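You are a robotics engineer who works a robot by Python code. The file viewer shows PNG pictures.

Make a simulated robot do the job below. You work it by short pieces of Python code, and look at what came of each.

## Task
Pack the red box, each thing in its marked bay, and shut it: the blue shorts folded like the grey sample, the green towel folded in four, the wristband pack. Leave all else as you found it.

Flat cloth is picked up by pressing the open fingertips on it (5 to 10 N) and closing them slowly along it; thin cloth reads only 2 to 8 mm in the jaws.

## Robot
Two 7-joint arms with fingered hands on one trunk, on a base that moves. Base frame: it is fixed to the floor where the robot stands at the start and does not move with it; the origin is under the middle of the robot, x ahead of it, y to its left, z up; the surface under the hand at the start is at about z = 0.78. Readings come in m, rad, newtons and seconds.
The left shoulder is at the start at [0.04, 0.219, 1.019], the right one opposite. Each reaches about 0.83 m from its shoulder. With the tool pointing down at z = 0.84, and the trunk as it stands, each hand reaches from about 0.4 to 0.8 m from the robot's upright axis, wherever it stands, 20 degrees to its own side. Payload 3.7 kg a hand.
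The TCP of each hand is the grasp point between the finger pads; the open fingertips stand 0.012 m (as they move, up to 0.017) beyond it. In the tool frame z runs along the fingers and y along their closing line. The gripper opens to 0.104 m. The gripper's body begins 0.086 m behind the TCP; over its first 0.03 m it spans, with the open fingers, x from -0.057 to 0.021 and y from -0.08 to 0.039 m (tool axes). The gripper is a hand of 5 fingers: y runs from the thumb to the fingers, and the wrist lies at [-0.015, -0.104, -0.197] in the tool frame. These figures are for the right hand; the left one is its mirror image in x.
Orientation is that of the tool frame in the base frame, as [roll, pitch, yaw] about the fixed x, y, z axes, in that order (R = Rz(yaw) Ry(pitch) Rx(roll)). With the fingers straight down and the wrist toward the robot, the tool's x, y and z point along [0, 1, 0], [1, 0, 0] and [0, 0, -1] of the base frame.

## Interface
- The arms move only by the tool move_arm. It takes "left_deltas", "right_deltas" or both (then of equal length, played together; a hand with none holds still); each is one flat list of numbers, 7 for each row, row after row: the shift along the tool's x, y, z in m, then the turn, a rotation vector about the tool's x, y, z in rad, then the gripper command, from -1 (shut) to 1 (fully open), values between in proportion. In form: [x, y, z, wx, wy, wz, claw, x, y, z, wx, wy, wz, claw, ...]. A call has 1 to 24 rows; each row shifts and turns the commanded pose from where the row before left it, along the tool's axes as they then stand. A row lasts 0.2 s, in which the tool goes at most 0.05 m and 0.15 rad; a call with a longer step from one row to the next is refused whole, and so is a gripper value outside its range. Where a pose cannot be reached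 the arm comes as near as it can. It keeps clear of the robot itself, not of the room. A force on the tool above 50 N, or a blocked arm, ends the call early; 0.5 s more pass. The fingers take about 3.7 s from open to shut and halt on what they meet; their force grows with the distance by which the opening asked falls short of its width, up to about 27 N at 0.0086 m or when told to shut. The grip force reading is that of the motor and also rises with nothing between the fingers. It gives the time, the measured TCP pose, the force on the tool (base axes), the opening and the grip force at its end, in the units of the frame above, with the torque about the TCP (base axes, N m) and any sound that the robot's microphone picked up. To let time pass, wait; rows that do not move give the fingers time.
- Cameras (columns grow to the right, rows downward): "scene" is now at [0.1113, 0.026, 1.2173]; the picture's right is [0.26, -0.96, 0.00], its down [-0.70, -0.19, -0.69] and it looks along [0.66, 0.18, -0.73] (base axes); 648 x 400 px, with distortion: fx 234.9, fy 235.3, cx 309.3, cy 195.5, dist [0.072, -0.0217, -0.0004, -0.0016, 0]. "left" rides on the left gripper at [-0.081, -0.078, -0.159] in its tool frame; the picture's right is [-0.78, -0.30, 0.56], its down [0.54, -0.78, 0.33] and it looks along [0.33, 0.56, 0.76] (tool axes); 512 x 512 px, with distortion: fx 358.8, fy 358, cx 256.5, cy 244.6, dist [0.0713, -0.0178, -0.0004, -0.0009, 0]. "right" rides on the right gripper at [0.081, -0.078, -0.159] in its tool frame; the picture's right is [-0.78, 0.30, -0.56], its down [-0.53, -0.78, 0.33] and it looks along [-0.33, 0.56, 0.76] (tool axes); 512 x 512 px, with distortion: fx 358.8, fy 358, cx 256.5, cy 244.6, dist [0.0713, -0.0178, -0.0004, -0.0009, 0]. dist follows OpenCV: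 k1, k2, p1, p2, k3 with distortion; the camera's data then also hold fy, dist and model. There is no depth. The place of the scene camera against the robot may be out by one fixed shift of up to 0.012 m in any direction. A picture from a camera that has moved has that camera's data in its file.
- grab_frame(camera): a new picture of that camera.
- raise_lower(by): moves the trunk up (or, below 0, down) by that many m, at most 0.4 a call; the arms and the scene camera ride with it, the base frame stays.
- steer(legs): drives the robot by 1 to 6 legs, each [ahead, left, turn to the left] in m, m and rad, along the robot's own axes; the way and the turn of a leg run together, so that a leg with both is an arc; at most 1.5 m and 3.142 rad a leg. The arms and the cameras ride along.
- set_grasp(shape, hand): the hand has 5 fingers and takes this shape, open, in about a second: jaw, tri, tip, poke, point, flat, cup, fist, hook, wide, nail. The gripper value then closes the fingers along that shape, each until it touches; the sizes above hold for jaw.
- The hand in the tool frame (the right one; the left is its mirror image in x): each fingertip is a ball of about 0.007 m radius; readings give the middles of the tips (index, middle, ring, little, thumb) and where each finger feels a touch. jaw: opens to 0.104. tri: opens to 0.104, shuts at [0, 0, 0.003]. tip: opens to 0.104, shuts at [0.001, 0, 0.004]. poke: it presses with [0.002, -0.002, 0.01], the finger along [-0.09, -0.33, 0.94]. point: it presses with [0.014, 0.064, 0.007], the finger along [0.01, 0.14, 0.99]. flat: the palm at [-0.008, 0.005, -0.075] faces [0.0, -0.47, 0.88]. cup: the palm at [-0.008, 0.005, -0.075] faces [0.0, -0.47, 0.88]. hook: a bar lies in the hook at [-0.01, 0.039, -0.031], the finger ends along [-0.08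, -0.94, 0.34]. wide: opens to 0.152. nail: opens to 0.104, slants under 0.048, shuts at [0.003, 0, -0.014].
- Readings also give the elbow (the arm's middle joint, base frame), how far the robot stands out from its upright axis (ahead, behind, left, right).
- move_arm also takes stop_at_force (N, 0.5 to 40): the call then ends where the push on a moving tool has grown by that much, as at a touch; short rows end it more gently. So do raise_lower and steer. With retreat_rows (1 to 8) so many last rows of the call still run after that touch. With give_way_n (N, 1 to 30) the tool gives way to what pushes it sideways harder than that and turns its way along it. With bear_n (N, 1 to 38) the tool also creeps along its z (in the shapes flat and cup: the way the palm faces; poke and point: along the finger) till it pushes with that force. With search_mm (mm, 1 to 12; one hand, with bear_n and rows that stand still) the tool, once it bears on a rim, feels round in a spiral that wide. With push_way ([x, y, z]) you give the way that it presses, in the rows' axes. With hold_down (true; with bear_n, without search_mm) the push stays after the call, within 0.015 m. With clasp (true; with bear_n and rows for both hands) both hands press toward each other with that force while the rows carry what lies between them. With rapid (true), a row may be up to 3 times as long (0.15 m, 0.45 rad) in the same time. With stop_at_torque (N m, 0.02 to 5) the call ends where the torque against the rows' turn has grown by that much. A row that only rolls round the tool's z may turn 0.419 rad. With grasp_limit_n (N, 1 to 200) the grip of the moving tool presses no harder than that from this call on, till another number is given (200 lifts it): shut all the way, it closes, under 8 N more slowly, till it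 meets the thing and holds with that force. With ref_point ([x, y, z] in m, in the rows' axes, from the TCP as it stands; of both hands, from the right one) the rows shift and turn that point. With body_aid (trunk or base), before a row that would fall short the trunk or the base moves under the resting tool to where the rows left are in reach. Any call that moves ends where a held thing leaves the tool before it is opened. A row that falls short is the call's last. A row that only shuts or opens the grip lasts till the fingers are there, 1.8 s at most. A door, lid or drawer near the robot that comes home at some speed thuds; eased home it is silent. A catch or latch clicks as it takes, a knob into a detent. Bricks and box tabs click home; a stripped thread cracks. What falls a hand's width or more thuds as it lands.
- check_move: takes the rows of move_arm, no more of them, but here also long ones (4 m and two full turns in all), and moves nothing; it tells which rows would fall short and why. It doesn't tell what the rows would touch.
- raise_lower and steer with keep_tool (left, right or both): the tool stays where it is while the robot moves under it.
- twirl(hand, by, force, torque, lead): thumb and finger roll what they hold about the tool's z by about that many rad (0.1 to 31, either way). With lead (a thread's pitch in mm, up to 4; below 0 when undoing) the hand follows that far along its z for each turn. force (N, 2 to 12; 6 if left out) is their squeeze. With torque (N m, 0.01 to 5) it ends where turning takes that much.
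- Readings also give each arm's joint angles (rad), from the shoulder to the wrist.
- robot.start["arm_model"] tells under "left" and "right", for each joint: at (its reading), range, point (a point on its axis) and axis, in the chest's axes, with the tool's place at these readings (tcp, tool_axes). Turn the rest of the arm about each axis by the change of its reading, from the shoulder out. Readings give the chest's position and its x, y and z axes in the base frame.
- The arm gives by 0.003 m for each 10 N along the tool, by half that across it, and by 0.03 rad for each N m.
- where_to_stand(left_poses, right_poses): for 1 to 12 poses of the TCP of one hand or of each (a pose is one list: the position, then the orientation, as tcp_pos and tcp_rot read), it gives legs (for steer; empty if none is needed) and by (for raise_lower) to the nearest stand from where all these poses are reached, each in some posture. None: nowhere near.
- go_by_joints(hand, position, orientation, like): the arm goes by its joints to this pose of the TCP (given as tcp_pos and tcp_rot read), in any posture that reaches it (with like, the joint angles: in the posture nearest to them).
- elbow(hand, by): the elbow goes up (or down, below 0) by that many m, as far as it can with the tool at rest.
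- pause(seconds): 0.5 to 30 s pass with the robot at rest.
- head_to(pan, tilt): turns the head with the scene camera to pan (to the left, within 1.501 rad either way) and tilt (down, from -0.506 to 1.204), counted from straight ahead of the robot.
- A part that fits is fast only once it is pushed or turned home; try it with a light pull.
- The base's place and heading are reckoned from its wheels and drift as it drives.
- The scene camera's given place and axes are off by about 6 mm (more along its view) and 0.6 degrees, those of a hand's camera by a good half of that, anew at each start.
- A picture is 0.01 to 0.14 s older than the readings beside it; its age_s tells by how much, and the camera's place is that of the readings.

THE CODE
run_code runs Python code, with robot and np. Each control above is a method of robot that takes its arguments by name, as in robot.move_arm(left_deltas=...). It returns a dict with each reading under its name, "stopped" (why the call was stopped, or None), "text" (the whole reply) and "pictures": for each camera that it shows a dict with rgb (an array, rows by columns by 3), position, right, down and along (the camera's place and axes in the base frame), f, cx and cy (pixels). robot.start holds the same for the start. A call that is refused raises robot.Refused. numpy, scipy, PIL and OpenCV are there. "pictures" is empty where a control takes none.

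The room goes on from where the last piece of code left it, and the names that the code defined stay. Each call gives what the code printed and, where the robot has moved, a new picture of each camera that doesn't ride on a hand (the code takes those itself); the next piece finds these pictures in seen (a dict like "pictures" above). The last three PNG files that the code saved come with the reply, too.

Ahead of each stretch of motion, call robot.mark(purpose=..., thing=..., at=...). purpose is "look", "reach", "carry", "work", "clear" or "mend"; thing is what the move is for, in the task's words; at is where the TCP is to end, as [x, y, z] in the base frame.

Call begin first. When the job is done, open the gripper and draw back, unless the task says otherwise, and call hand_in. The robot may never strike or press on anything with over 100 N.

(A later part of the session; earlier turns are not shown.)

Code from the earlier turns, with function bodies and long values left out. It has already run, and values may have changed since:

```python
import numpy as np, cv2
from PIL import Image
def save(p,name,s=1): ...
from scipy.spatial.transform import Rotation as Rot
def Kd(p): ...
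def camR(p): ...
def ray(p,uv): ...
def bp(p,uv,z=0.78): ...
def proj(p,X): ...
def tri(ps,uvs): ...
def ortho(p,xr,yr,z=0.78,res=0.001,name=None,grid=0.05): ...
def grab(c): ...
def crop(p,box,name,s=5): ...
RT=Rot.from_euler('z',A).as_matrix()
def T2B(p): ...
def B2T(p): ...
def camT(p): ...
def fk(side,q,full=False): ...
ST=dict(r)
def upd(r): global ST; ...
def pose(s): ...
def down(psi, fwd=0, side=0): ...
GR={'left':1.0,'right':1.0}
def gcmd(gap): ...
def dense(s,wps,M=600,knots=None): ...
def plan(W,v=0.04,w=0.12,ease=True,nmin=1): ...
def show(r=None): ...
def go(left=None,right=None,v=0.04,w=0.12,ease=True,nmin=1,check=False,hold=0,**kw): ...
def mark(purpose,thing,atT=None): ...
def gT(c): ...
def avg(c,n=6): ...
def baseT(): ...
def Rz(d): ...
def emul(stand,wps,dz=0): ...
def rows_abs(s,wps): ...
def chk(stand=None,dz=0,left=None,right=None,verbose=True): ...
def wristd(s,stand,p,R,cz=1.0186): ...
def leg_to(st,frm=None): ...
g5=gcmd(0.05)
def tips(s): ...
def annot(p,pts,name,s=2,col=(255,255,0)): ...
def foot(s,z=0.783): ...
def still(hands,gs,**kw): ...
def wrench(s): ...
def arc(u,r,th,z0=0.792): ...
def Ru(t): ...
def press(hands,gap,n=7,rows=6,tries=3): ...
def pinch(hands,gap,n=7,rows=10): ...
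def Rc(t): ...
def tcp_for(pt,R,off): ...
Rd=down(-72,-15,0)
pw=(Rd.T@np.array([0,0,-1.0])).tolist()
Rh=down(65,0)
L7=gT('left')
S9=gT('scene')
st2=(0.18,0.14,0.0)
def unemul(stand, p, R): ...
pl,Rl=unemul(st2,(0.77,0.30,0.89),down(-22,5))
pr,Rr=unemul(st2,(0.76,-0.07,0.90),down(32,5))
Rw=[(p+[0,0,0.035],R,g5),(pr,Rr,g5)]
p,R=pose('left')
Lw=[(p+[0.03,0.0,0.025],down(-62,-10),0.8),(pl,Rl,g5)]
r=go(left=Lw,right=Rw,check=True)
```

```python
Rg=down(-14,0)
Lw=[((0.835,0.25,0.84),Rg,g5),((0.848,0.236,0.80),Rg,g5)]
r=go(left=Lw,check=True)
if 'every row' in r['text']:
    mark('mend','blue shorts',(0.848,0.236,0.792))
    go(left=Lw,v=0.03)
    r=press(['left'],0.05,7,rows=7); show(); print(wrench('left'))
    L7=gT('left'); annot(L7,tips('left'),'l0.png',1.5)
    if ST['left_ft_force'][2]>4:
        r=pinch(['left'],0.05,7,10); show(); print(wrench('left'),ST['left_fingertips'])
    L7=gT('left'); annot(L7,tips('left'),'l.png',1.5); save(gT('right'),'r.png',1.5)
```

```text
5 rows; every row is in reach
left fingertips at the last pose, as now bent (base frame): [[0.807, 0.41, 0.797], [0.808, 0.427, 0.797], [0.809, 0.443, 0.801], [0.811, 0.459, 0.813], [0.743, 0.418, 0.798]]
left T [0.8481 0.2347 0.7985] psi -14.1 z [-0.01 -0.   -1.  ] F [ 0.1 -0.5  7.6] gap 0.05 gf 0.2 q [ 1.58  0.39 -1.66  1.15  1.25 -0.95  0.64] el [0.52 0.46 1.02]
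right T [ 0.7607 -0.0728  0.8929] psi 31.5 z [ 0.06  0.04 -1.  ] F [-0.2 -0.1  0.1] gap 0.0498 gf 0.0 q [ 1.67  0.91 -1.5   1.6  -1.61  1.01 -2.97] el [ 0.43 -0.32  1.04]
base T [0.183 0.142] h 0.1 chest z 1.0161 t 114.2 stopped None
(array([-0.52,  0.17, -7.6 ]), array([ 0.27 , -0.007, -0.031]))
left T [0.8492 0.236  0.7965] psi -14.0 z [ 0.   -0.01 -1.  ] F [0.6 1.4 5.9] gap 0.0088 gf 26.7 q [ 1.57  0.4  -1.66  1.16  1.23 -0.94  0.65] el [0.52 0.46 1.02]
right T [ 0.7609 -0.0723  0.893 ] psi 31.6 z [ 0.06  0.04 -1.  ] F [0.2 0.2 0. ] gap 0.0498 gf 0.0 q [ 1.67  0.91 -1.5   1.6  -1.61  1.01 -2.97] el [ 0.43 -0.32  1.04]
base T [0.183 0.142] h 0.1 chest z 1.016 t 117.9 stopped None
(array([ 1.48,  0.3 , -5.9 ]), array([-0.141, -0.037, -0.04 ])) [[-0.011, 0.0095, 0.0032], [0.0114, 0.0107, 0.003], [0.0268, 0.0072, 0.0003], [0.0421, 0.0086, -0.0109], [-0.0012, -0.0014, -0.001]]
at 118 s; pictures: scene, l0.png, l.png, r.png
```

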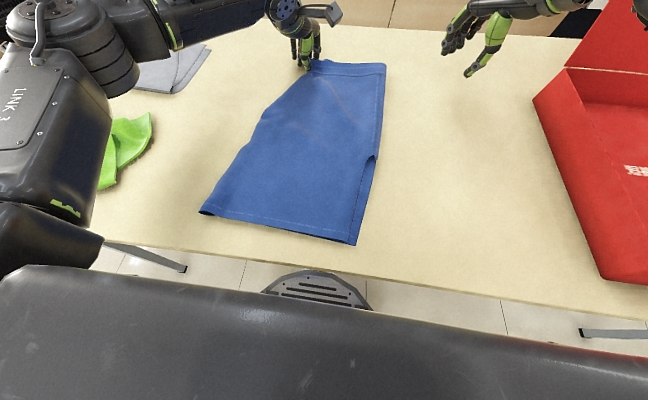

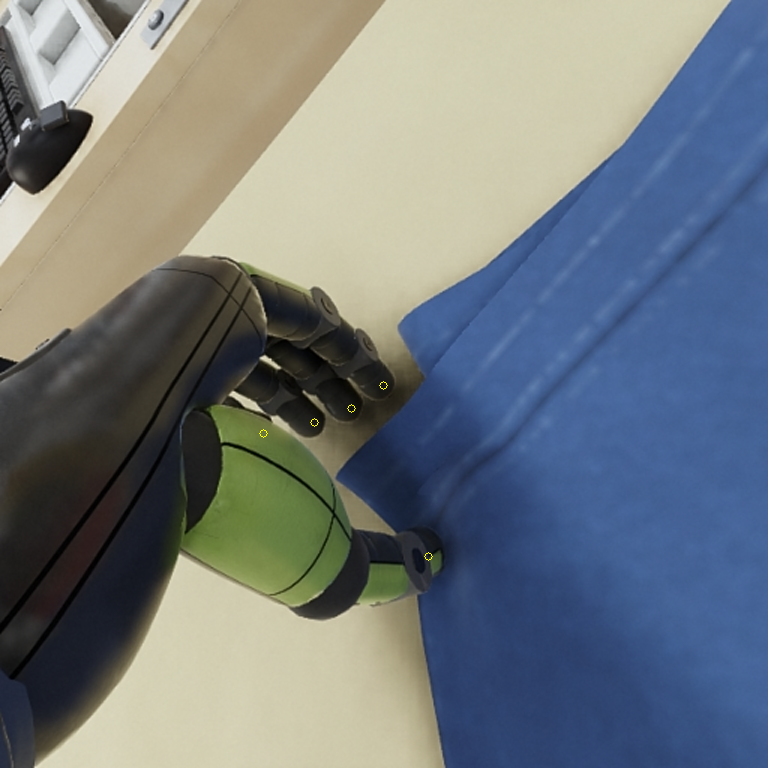

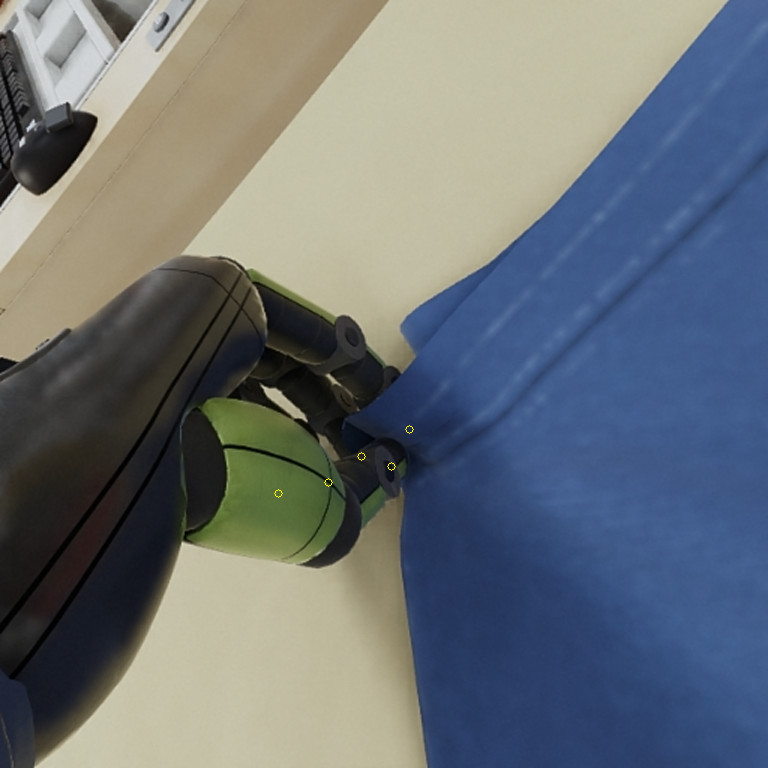

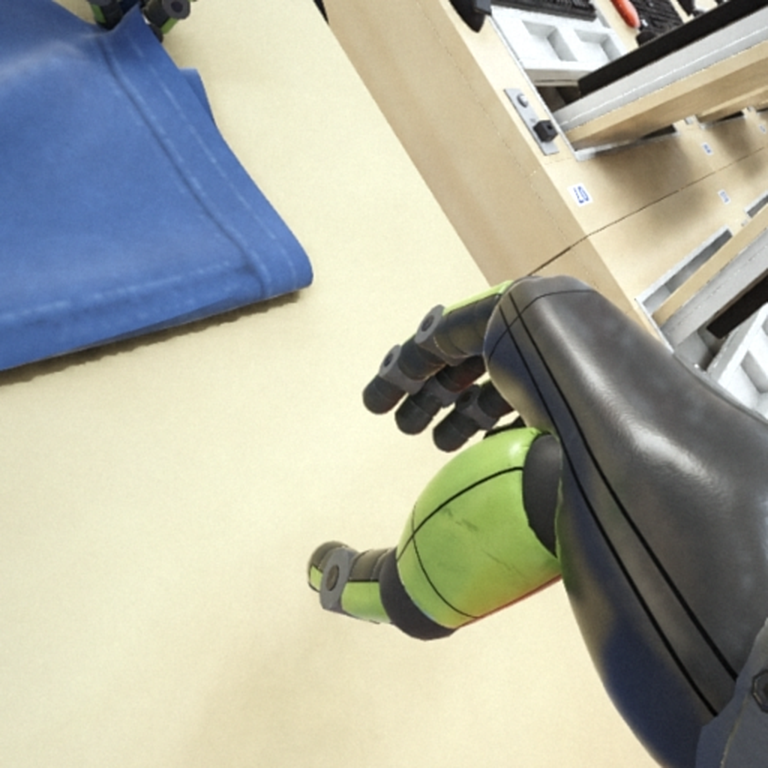

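```python
GR['left']=-1
Lw=[((0.85,0.222,0.825),down(-12,3)),((0.853,0.185,0.84),down(-10,3)),((0.853,0.172,0.828),down(-10,3)),((0.853,0.184,0.812),down(-10,0))]
mark('mend','blue shorts',Lw[-1][0])
go(left=Lw,v=0.018); show()
S9=gT('scene'); crop(S9,(180,20,420,260),'c1.png',4.5); save(gT('left'),'l.png',1.5); save(gT('right'),'r.png',1.5)
```

```text
left T [0.8521 0.184  0.8074] psi -10.0 z [-0.01  0.01 -1.  ] F [ 0.1 -0.   0. ] gap 0.0017 gf 26.8 q [ 1.59  0.24 -1.65  1.06  1.19 -1.02  0.78] el [0.54 0.42 1.02]
right T [ 0.761  -0.073   0.8928] psi 31.5 z [ 0.06  0.04 -1.  ] F [0.  0.2 0. ] gap 0.0498 gf 0.0 q [ 1.67  0.91 -1.5   1.6  -1.62  1.   -2.97] el [ 0.43 -0.32  1.04]
base T [0.183 0.142] h 0.1 chest z 1.0178 t 121.4 stopped None
at 121 s; pictures: scene, c1.png, l.png, r.png
```

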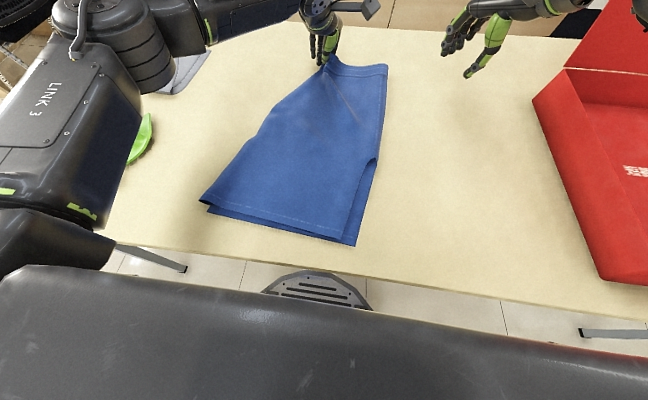

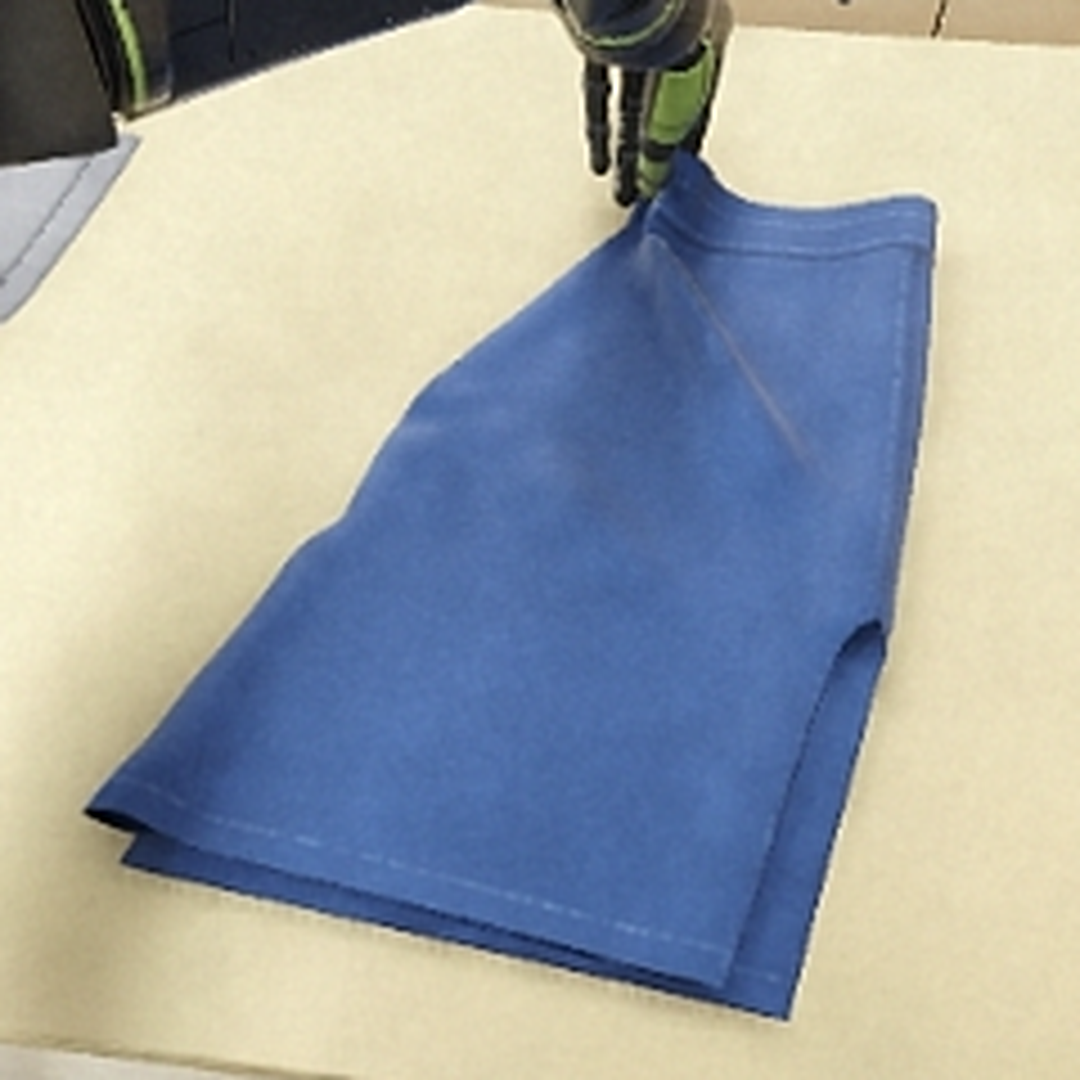

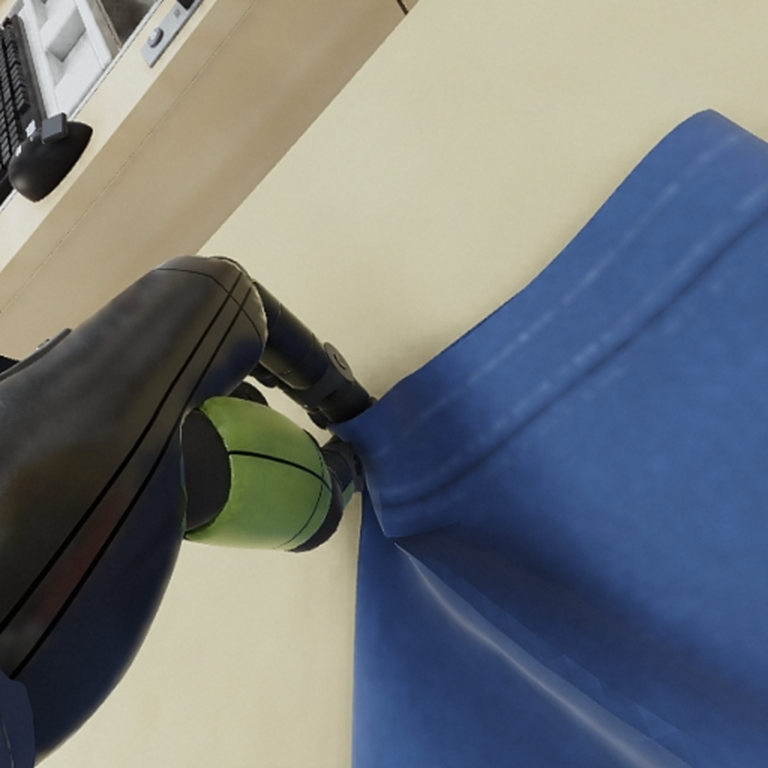

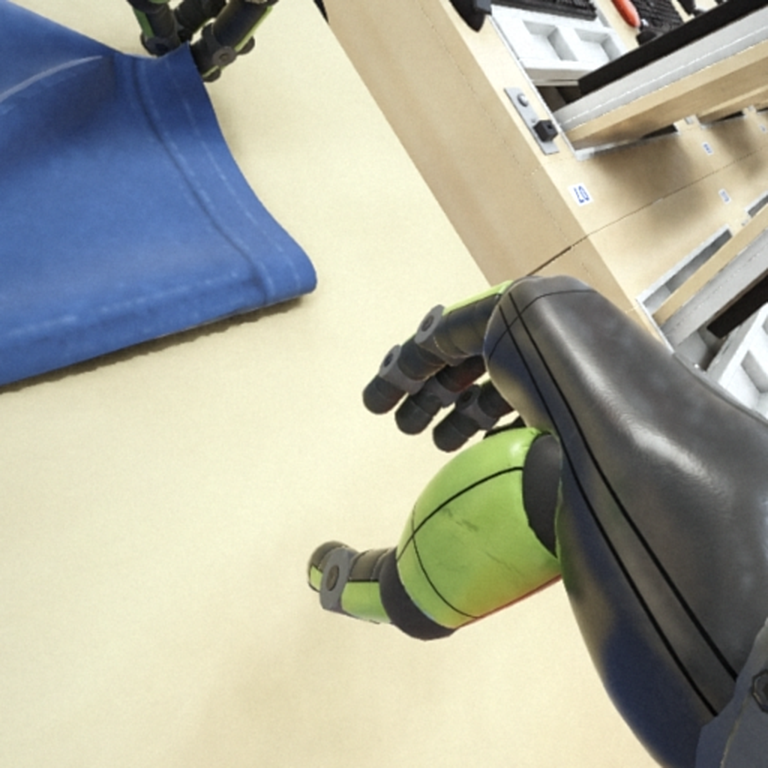

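```python
g2=gcmd(0.02)
Rs=down(62,0)
Rw=[((0.81,0.04,0.85),down(55,0),g2),((0.838,0.082,0.812),Rs,g2)]
Lw=[((0.849,0.186,0.804),down(-16,0)),((0.846,0.187,0.801),down(-20,0))]
r=go(left=Lw,right=Rw,check=True)
if 'every row' in r['text']:
    mark('mend','blue shorts',Rw[-1][0])
    go(left=Lw,right=Rw,v=0.03)
    r=still(['left'],[-1]*6,bear_n=8,hold_down=True); show()
    r=still(['right'],[g2]*7,bear_n=2.5); show()
    save(gT('left'),'l.png',1.5); save(gT('right'),'r.png',1.5)
```

```text
7 rows; right hand would fall short: row 1, 2, 3, 4, 5, 6, 7 (row 1: joint 7 at its end (1 is at the shoulder); short by 0.003 m and 0.017 rad; another posture of the arm reaches the last pose; with body_aid the robot looks for a place from which the rows are in reach)
left fingertips at the last pose, as now bent (base frame): [[0.781, 0.366, 0.801], [0.802, 0.378, 0.794], [0.79, 0.395, 0.801], [0.794, 0.411, 0.813], [0.793, 0.379, 0.806]]
right fingertips at the last pose, as now bent (base frame): [[0.801, 0.298, 0.808], [0.817, 0.293, 0.808], [0.834, 0.289, 0.812], [0.849, 0.287, 0.824], [0.79, 0.233, 0.809]]
at 121 s; pictures: scene
```

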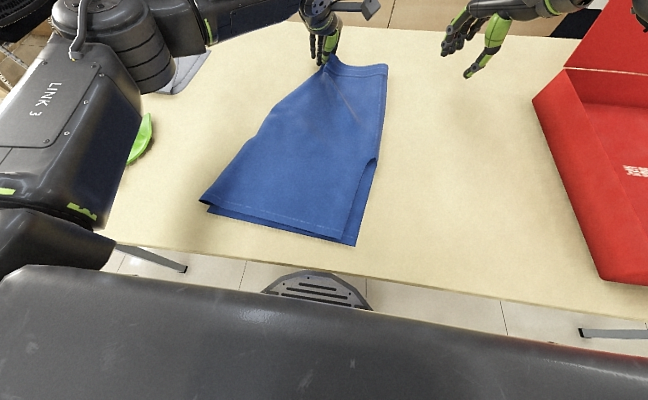

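```python
def gbj(s,p,R,like=None):
    kw=dict(hand=s,position=T2B(p).tolist(),orientation=Rot.from_matrix(RT@R).as_euler('xyz').tolist())
    if like is not None: kw['like']=list(like)
    return upd(robot.go_by_joints(**kw))
mark('reach','blue shorts',(0.78,-0.04,0.895))
try:
    r=gbj('right',(0.78,-0.04,0.895),down(50,0),like=[1.67,0.8,-1.5,1.5,1.45,-1.0,-0.1]); show()
except robot.Refused as e: print('refused',e)
```

```text
left T [0.8519 0.1842 0.8074] psi -10.0 z [-0.01  0.01 -1.  ] F [ 0.   0.1 -0.1] gap 0.0008 gf 27.2 q [ 1.59  0.24 -1.65  1.06  1.19 -1.02  0.78] el [0.53 0.42 1.02]
right T [ 0.7802 -0.0403  0.895 ] psi 50.0 z [ 0. -0. -1.] F [-0.  -0.1  0.1] gap 0.0498 gf 0.1 q [ 1.53  0.7  -1.24  1.31  1.64 -1.24 -0.29] el [ 0.48 -0.27  1.01]
base T [0.183 0.142] h 0.1 chest z 1.0159 t 127.8 stopped None
at 128 s; pictures: scene
```

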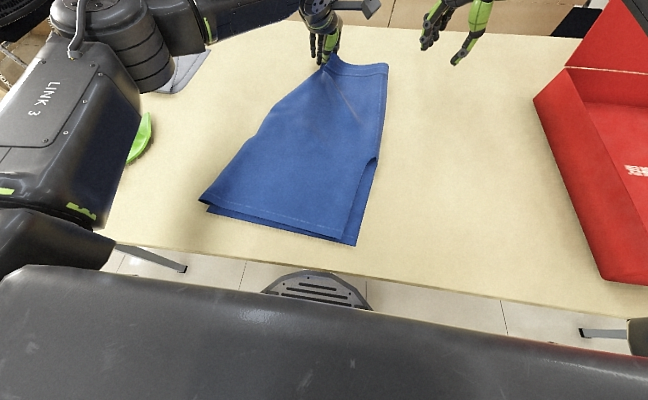

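```python
Rs=down(62,0)
Rw=[((0.82,0.045,0.85),down(58,0),g2),((0.84,0.08,0.812),Rs,g2)]
Lw=[((0.849,0.186,0.804),down(-15,0)),((0.847,0.187,0.801),down(-20,0))]
r=go(left=Lw,right=Rw,check=True)
if 'every row' in r['text']:
    mark('mend','blue shorts',Rw[-1][0])
    go(left=Lw,right=Rw,v=0.03)
    r=still(['left'],[-1]*6,bear_n=8,hold_down=True); show()
    r=still(['right'],[g2]*7,bear_n=2.5); show()
    save(gT('left'),'l.png',1.5); save(gT('right'),'r.png',1.5)
```

```text
6 rows; every row is in reach
left fingertips at the last pose, as now bent (base frame): [[0.778, 0.363, 0.802], [0.803, 0.377, 0.794], [0.792, 0.395, 0.801], [0.796, 0.411, 0.813], [0.795, 0.377, 0.806]]
right fingertips at the last pose, as now bent (base frame): [[0.804, 0.296, 0.808], [0.82, 0.291, 0.808], [0.837, 0.287, 0.812], [0.852, 0.285, 0.824], [0.793, 0.231, 0.809]]
left T [0.8476 0.1873 0.8015] psi -19.9 z [ 0.01 -0.   -1.  ] F [-0.1  0.2  9.2] gap 0.0013 gf 27.1 q [ 1.56  0.3  -1.61  1.09  1.25 -0.94  0.56] el [0.53 0.43 1.01]
right T [0.8393 0.0801 0.8121] psi 61.8 z [-0.  0. -1.] F [0.1 0.2 0.1] gap 0.0197 gf 0.0 q [ 1.45  0.23 -1.24  0.74  1.66 -1.16 -0.67] el [ 0.53 -0.13  0.99]
base T [0.183 0.142] h 0.1 chest z 1.0176 t 131.7 stopped None
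left T [0.8476 0.1873 0.8015] psi -19.9 z [ 0.01 -0.   -1.  ] F [-0.2  0.2  9. ] gap 0.0013 gf 26.4 q [ 1.56  0.3  -1.61  1.09  1.25 -0.94  0.56] el [0.53 0.43 1.01]
right T [0.8396 0.0799 0.805 ] psi 61.8 z [-0.  0. -1.] F [ 0.1 -0.1  0.3] gap 0.0197 gf 0.1 q [ 1.44  0.23 -1.24  0.73  1.66 -1.15 -0.68] el [ 0.53 -0.13  0.98]
base T [0.183 0.142] h 0.1 chest z 1.0175 t 133.5 stopped None
at 134 s; pictures: scene, l.png, r.png
```

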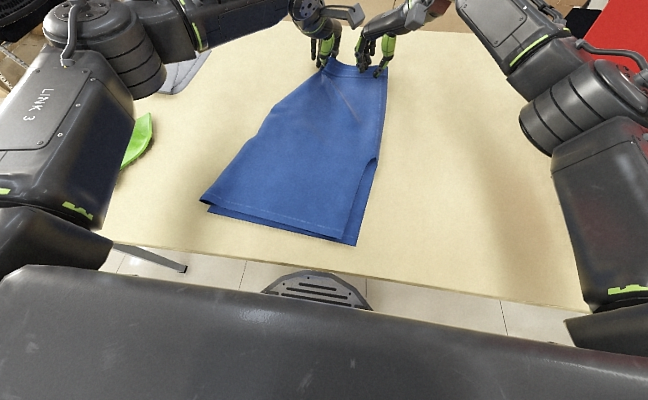

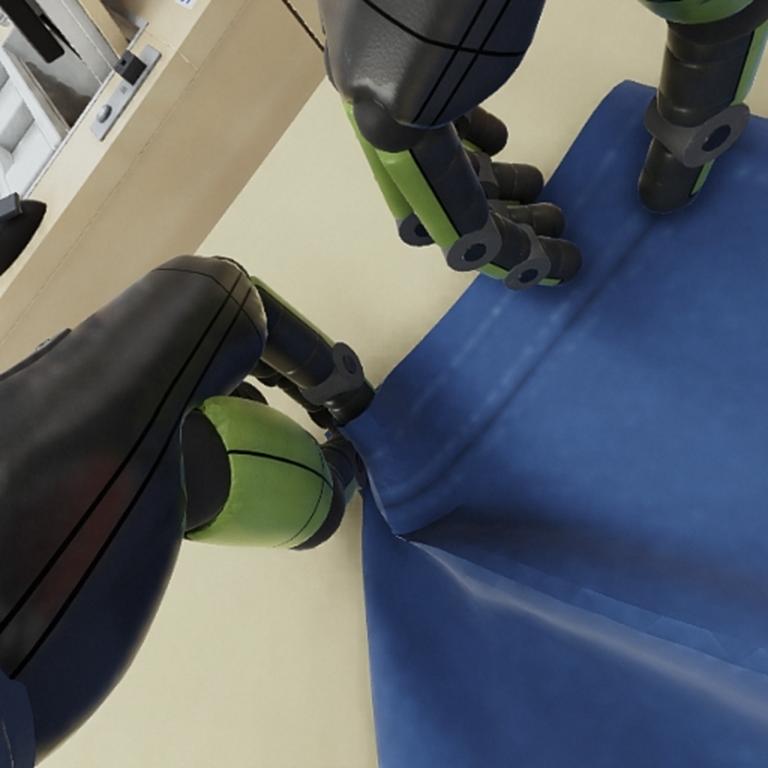

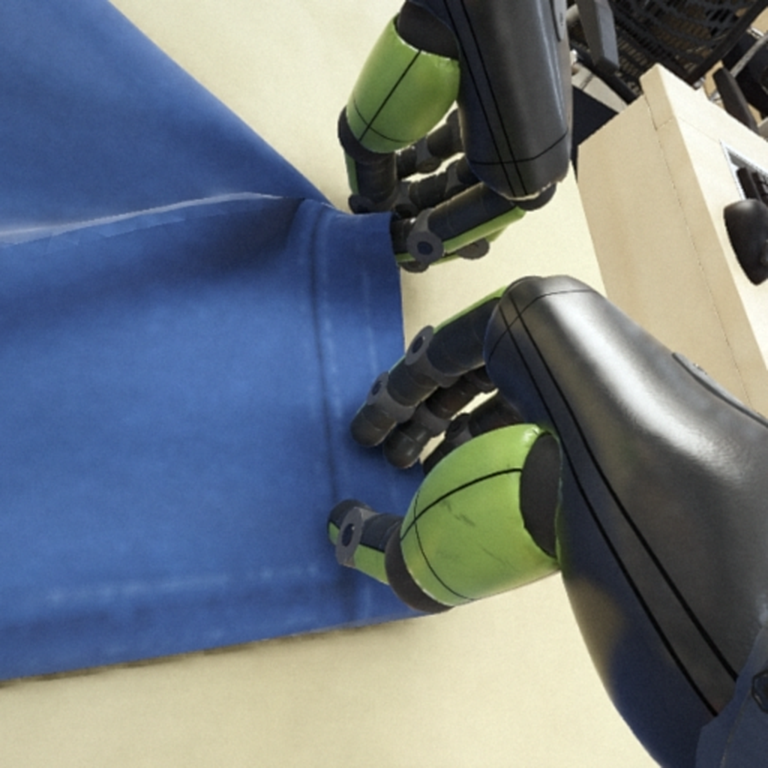

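```python
r=still(['right'],[g2]*4,bear_n=4); show()
p,R=pose('right')
mark('mend','blue shorts',p+[0,-0.026,0])
go(right=[(p+[0.0,-0.026,0],Rs)],v=0.006,bear_n=2.5); show()
save(gT('left'),'l.png',1.5); save(gT('right'),'r.png',1.5)
S9=gT('scene'); crop(S9,(180,20,420,260),'c1.png',4.5)
```

```text
left T [0.8475 0.1873 0.8015] psi -19.9 z [ 0.01 -0.   -1.  ] F [0.2 0.3 9. ] gap 0.0013 gf 26.7 q [ 1.56  0.3  -1.61  1.09  1.25 -0.94  0.56] el [0.53 0.43 1.01]
right T [0.84   0.0804 0.7994] psi 61.8 z [-0.  0. -1.] F [-0.1 -0.2  0.7] gap 0.0197 gf 0.0 q [ 1.43  0.23 -1.24  0.73  1.65 -1.14 -0.69] el [ 0.53 -0.13  0.98]
base T [0.183 0.142] h 0.1 chest z 1.0175 t 136.4 stopped None
left T [0.8475 0.1873 0.8015] psi -19.9 z [ 0.01 -0.   -1.  ] F [0.3 0.  9. ] gap 0.0013 gf 27.5 q [ 1.56  0.3  -1.61  1.09  1.25 -0.94  0.56] el [0.53 0.43 1.01]
right T [0.8397 0.0532 0.7963] psi 62.4 z [-0. -0. -1.] F [0.2 1.1 1.6] gap 0.0218 gf 0.0 q [ 1.41  0.28 -1.22  0.74  1.66 -1.16 -0.74] el [ 0.53 -0.15  0.98]
base T [0.183 0.142] h 0.1 chest z 1.0175 t 138.1 stopped None
at 138 s; pictures: scene, l.png, r.png, c1.png
```

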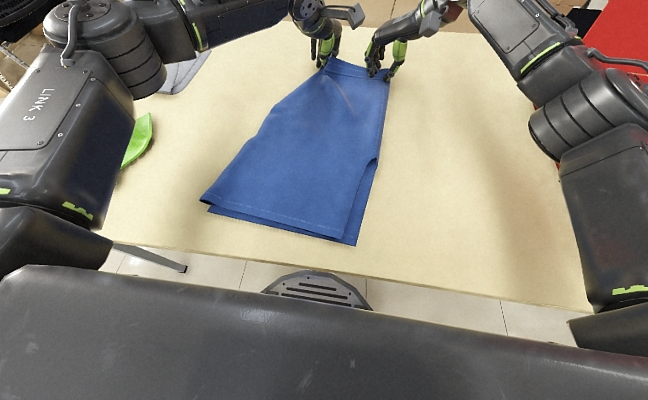

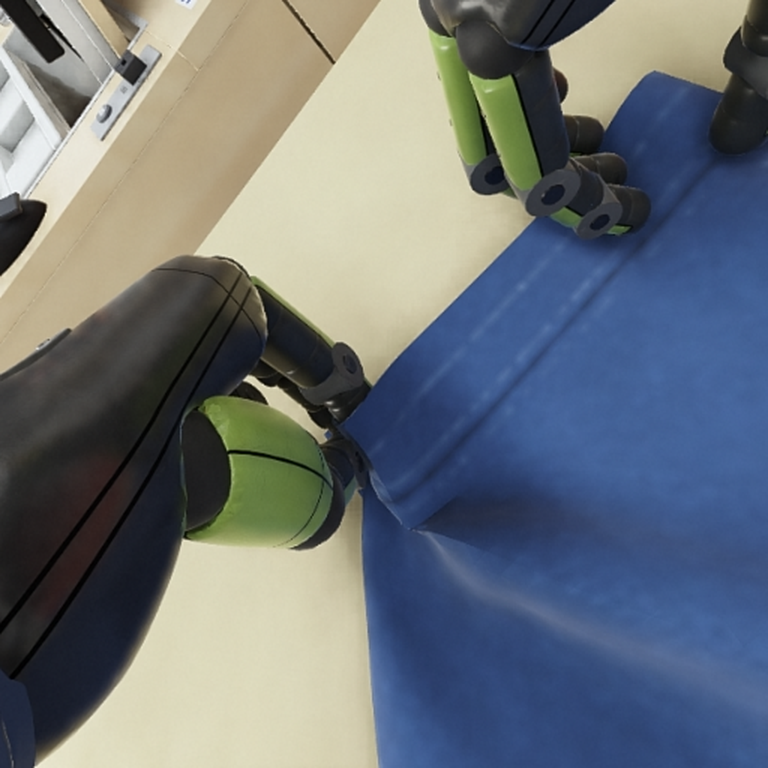

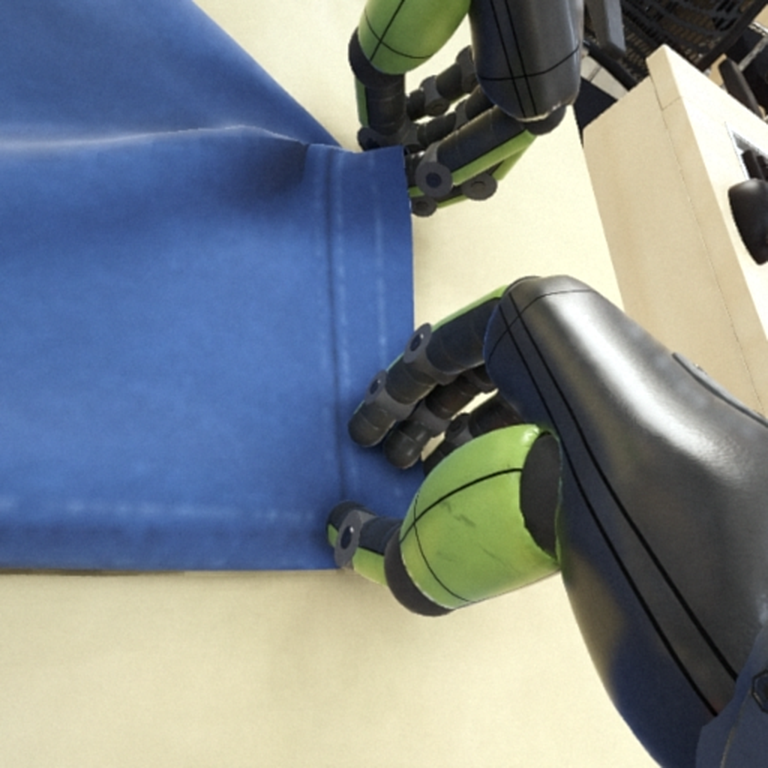

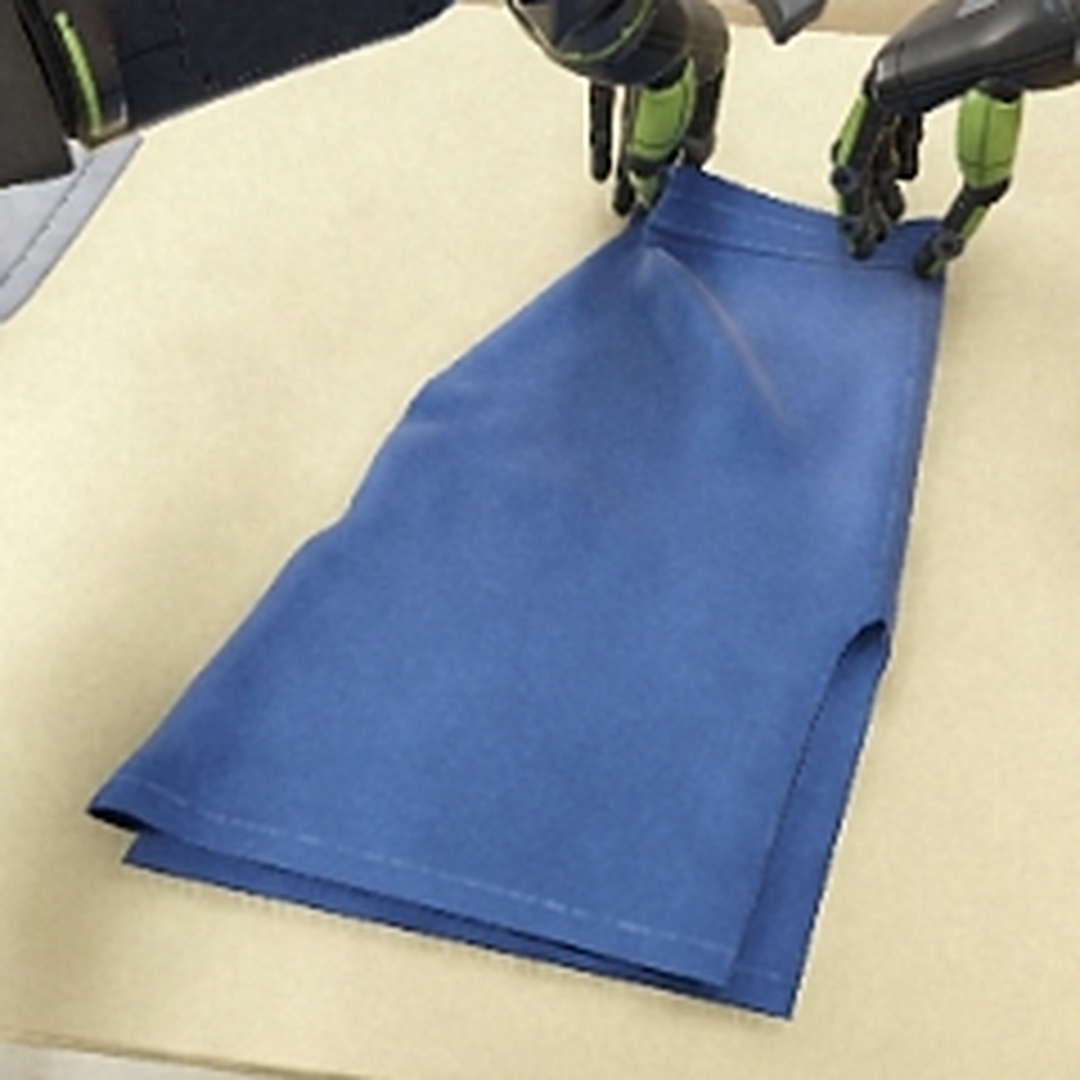

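```python
p,R=pose('left')
mark('clear','blue shorts',(0.86,0.20,0.86))
go(left=[(p+[0,0,0.003],R,gcmd(0.012)),(p+[0.002,0.004,0.008],R,gcmd(0.035))],nmin=6,ease=False)
go(left=[((0.853,0.20,0.835),down(-25),g5),((0.855,0.20,0.862),down(-32),g5)],right=[((0.842,0.052,0.83),down(55),gcmd(0.035)),((0.85,0.055,0.862),down(35),g5)],v=0.025); show()
S10=avg('scene',3); L6=avg('left',3); R6=avg('right',3)
ortho(S10,(0.33,0.95),(-0.02,0.42),z=0.787,res=0.0007,name='o0.png'); save(L6,'l.png',1.7); save(R6,'r.png',1.7)
```

```text
left T [0.855  0.1998 0.8616] psi -32.4 z [ 0. -0. -1.] F [-0.1  0.  -0.3] gap 0.0493 gf 0.1 q [ 1.61  0.3  -1.48  0.97  1.46 -1.03  0.13] el [0.53 0.43 1.03]
right T [0.8494 0.0553 0.8615] psi 35.0 z [-0.    0.01 -1.  ] F [-0.2 -0.1  0.2] gap 0.0491 gf 0.0 q [ 1.52  0.36 -1.31  1.01  1.39 -1.11  0.02] el [ 0.53 -0.17  1.01]
base T [0.183 0.142] h 0.1 chest z 1.0174 t 142.2 stopped None
at 142 s; pictures: scene, o0.png, l.png, r.png
```

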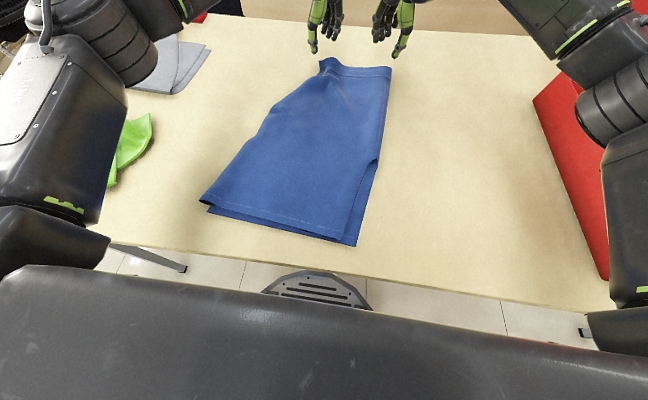

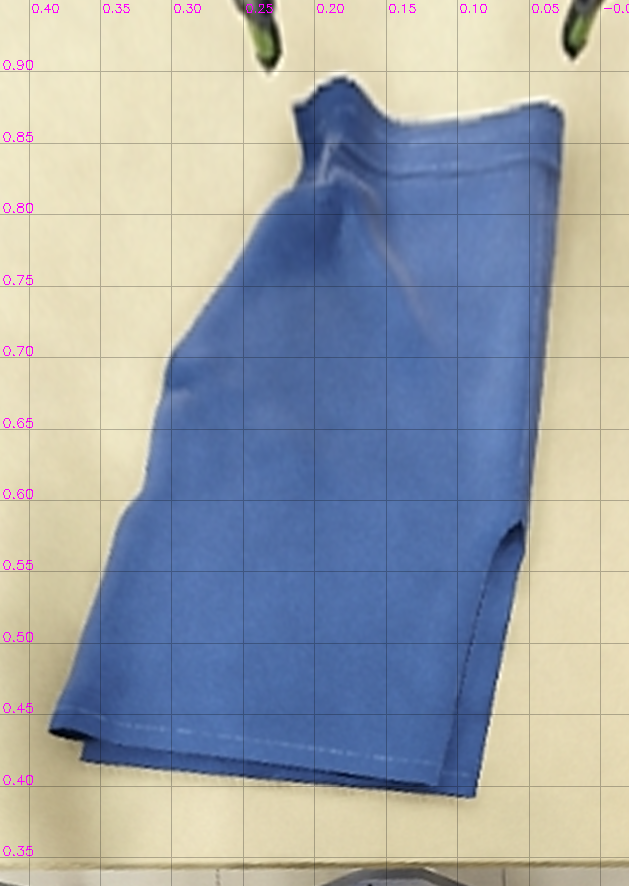

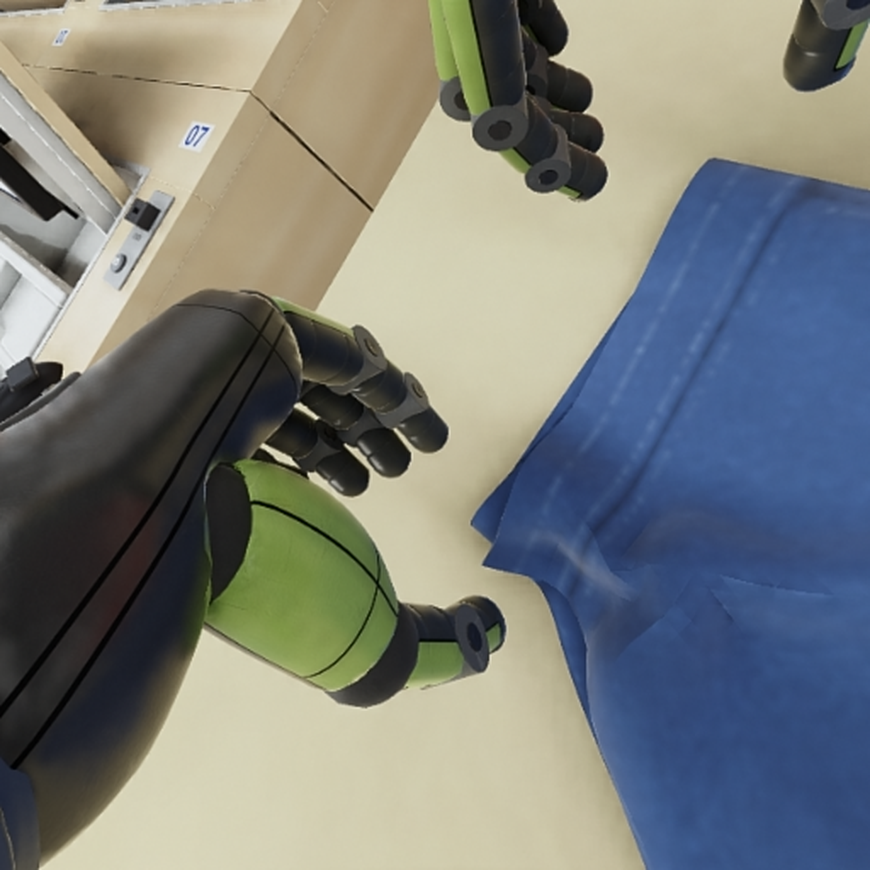

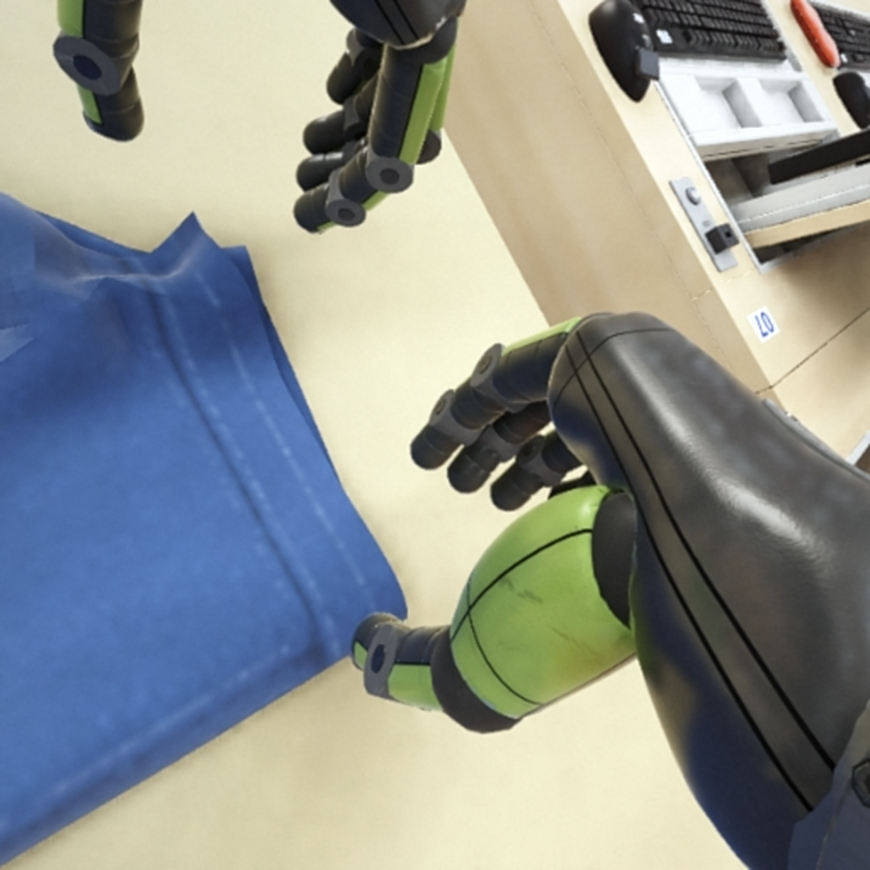

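```python
g7=gcmd(0.068)
RL=down(-33,-3,-2); RR=down(24,-3,2)
Lw=[((0.857,0.183,0.83),RL,g7),((0.857,0.178,0.803),RL,g7)]
Rw=[((0.853,0.056,0.83),RR,g7),((0.853,0.058,0.803),RR,g7)]
r=go(left=Lw,right=Rw,check=True)
for w,s in ((Lw,-1),(Rw,1)): print(w[-1][0]+w[-1][1]@np.array([0.081*s,-0.078,-0.159]))
if 'every row' in r['text']:
    mark('reach','blue shorts',Lw[-1][0])
    go(left=Lw,right=Rw,v=0.015)
    r=press(['left','right'],0.068,8,rows=7); show(); print(wrench('left'),wrench('right')); print(tips('left').round(4),tips('right').round(4))
    save(gT('left'),'l.png',1.7); save(gT('right'),'r.png',1.7)
```

```text
3 rows; every row is in reach
left fingertips at the last pose, as now bent (base frame): [[0.824, 0.346, 0.798], [0.83, 0.362, 0.798], [0.836, 0.377, 0.8], [0.845, 0.39, 0.813], [0.765, 0.374, 0.802]]
right fingertips at the last pose, as now bent (base frame): [[0.841, 0.267, 0.797], [0.851, 0.254, 0.797], [0.863, 0.241, 0.799], [0.874, 0.231, 0.812], [0.793, 0.225, 0.802]]
[0.75765905 0.15276743 0.96859195]
[0.75882935 0.09846227 0.96859195]
left T [0.8572 0.1772 0.8008] psi -32.7 z [-0.05 -0.01 -1.  ] F [-0.4  1.6  9.4] gap 0.0661 gf 0.0 q [ 1.52  0.2  -1.51  0.83  1.49 -0.96  0.07] el [0.54 0.4  1.  ]
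right T [0.8531 0.058  0.7921] psi 24.2 z [-0.05  0.01 -1.  ] F [-0.2 -0.4  8.7] gap 0.0693 gf 0.0 q [ 1.45  0.32 -1.4   0.98  1.28 -1.02  0.26] el [ 0.53 -0.16  0.98]
base T [0.183 0.142] h 0.1 chest z 1.0176 t 146.1 stopped None
(array([ 0.88, -1.51, -9.38]), array([-0.318,  0.124, -0.045])) (array([-0.03, -0.68, -8.68]), array([-0.02 , -0.09 , -0.007]))
[[0.8883 0.1499 0.7956]
 [0.8961 0.1652 0.7945]
 [0.9057 0.1777 0.7976]
 [0.9166 0.1902 0.8109]
 [0.8212 0.1999 0.7993]] [[0.8872 0.0802 0.7868]
 [0.8937 0.0644 0.7867]
 [0.9027 0.0489 0.7892]
 [0.9105 0.0367 0.8012]
 [0.8154 0.0414 0.7902]]
at 146 s; pictures: scene, l.png, r.png
```

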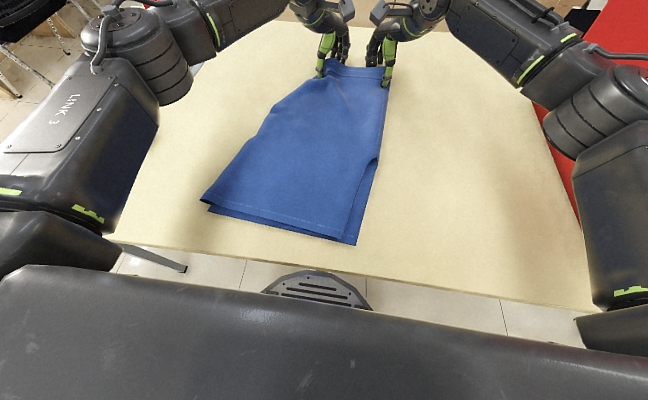

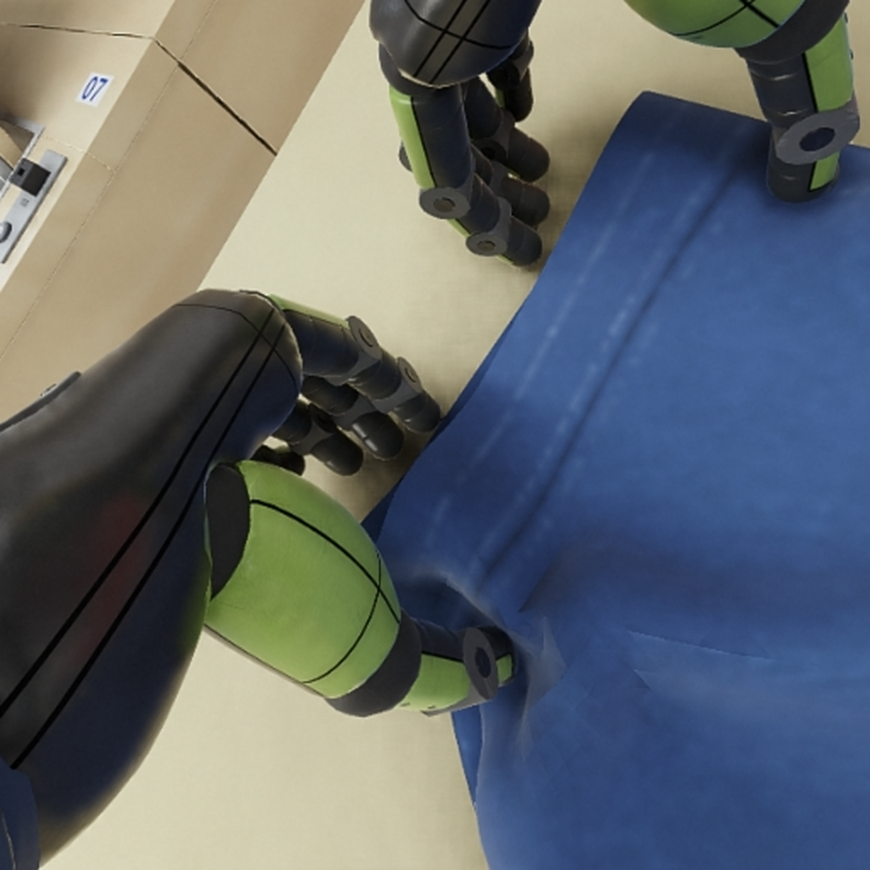

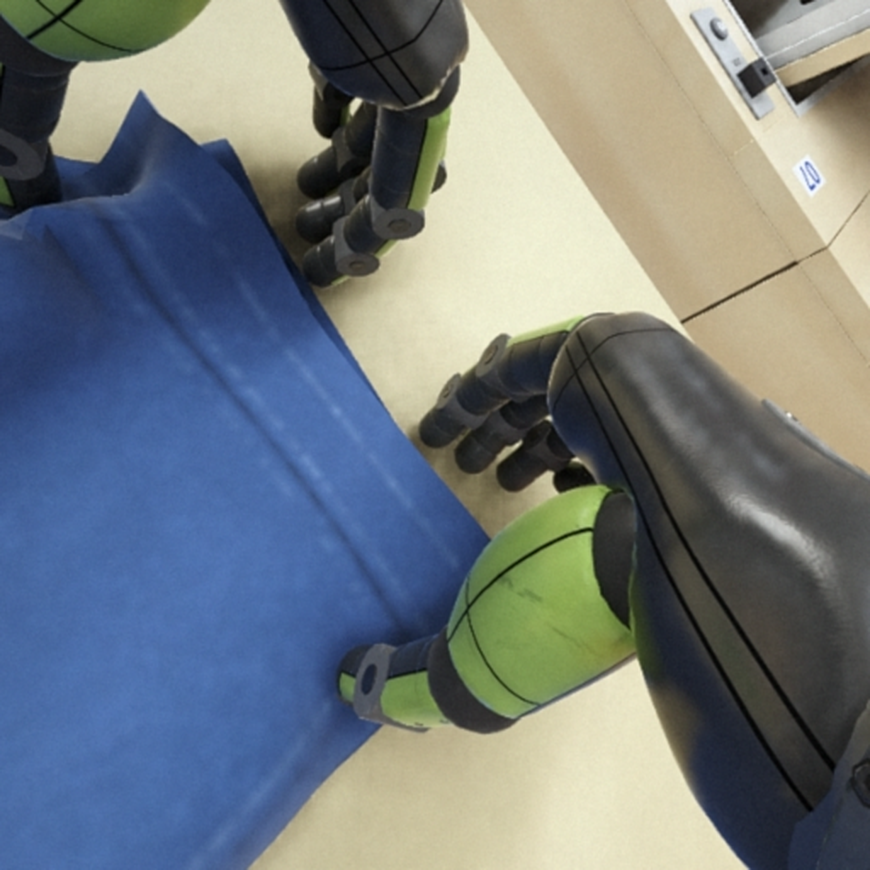

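```python
p,R=pose('left')
go(left=[(p,down(-33,-1.6,-2))],nmin=3,ease=False,bear_n=8); print(wrench('left'))
mark('work','blue shorts',p)
r=pinch(['left','right'],0.068,8,14); show(); print(wrench('left'),wrench('right')); print(ST['left_fingertips'],ST['right_fingertips'])
save(gT('left'),'l.png',1.7); save(gT('right'),'r.png',1.7)
```

```text
(array([-0.43, -1.81, -8.04]), array([-0.141,  0.113, -0.079]))
left T [0.8563 0.1763 0.7994] psi -33.2 z [-0.05 -0.01 -1.  ] F [-0.7 -0.6  8. ] gap 0.0105 gf 27.2 q [ 1.51  0.2  -1.5   0.82  1.5  -0.96  0.05] el [0.54 0.4  1.  ]
right T [0.8521 0.0595 0.7909] psi 24.3 z [-0.05  0.01 -1.  ] F [-1.8  1.6  9. ] gap 0.012 gf 26.8 q [ 1.44  0.32 -1.39  0.98  1.28 -1.02  0.26] el [ 0.53 -0.16  0.98]
base T [0.183 0.142] h 0.1 chest z 1.0175 t 156.9 stopped None
(array([-1.18, -0.6 , -7.94]), array([-0.07 , -0.047,  0.025])) (array([ 2.52, -1.35, -8.87]), array([ 0.047,  0.021, -0.019]))
[[-0.0047, 0.0137, 0.0039], [0.0114, 0.0134, 0.0047], [0.0284, 0.0076, 0.0015], [0.0427, 0.0108, -0.0121], [-0.0016, -0.0026, -0.0004]] [[0.005, 0.0143, 0.0042], [-0.012, 0.0142, 0.0027], [-0.0284, 0.0092, 0.0007], [-0.0429, 0.0103, -0.0123], [0.0009, -0.0046, 0.0004]]
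at 157 s; pictures: scene, l.png, r.png
```

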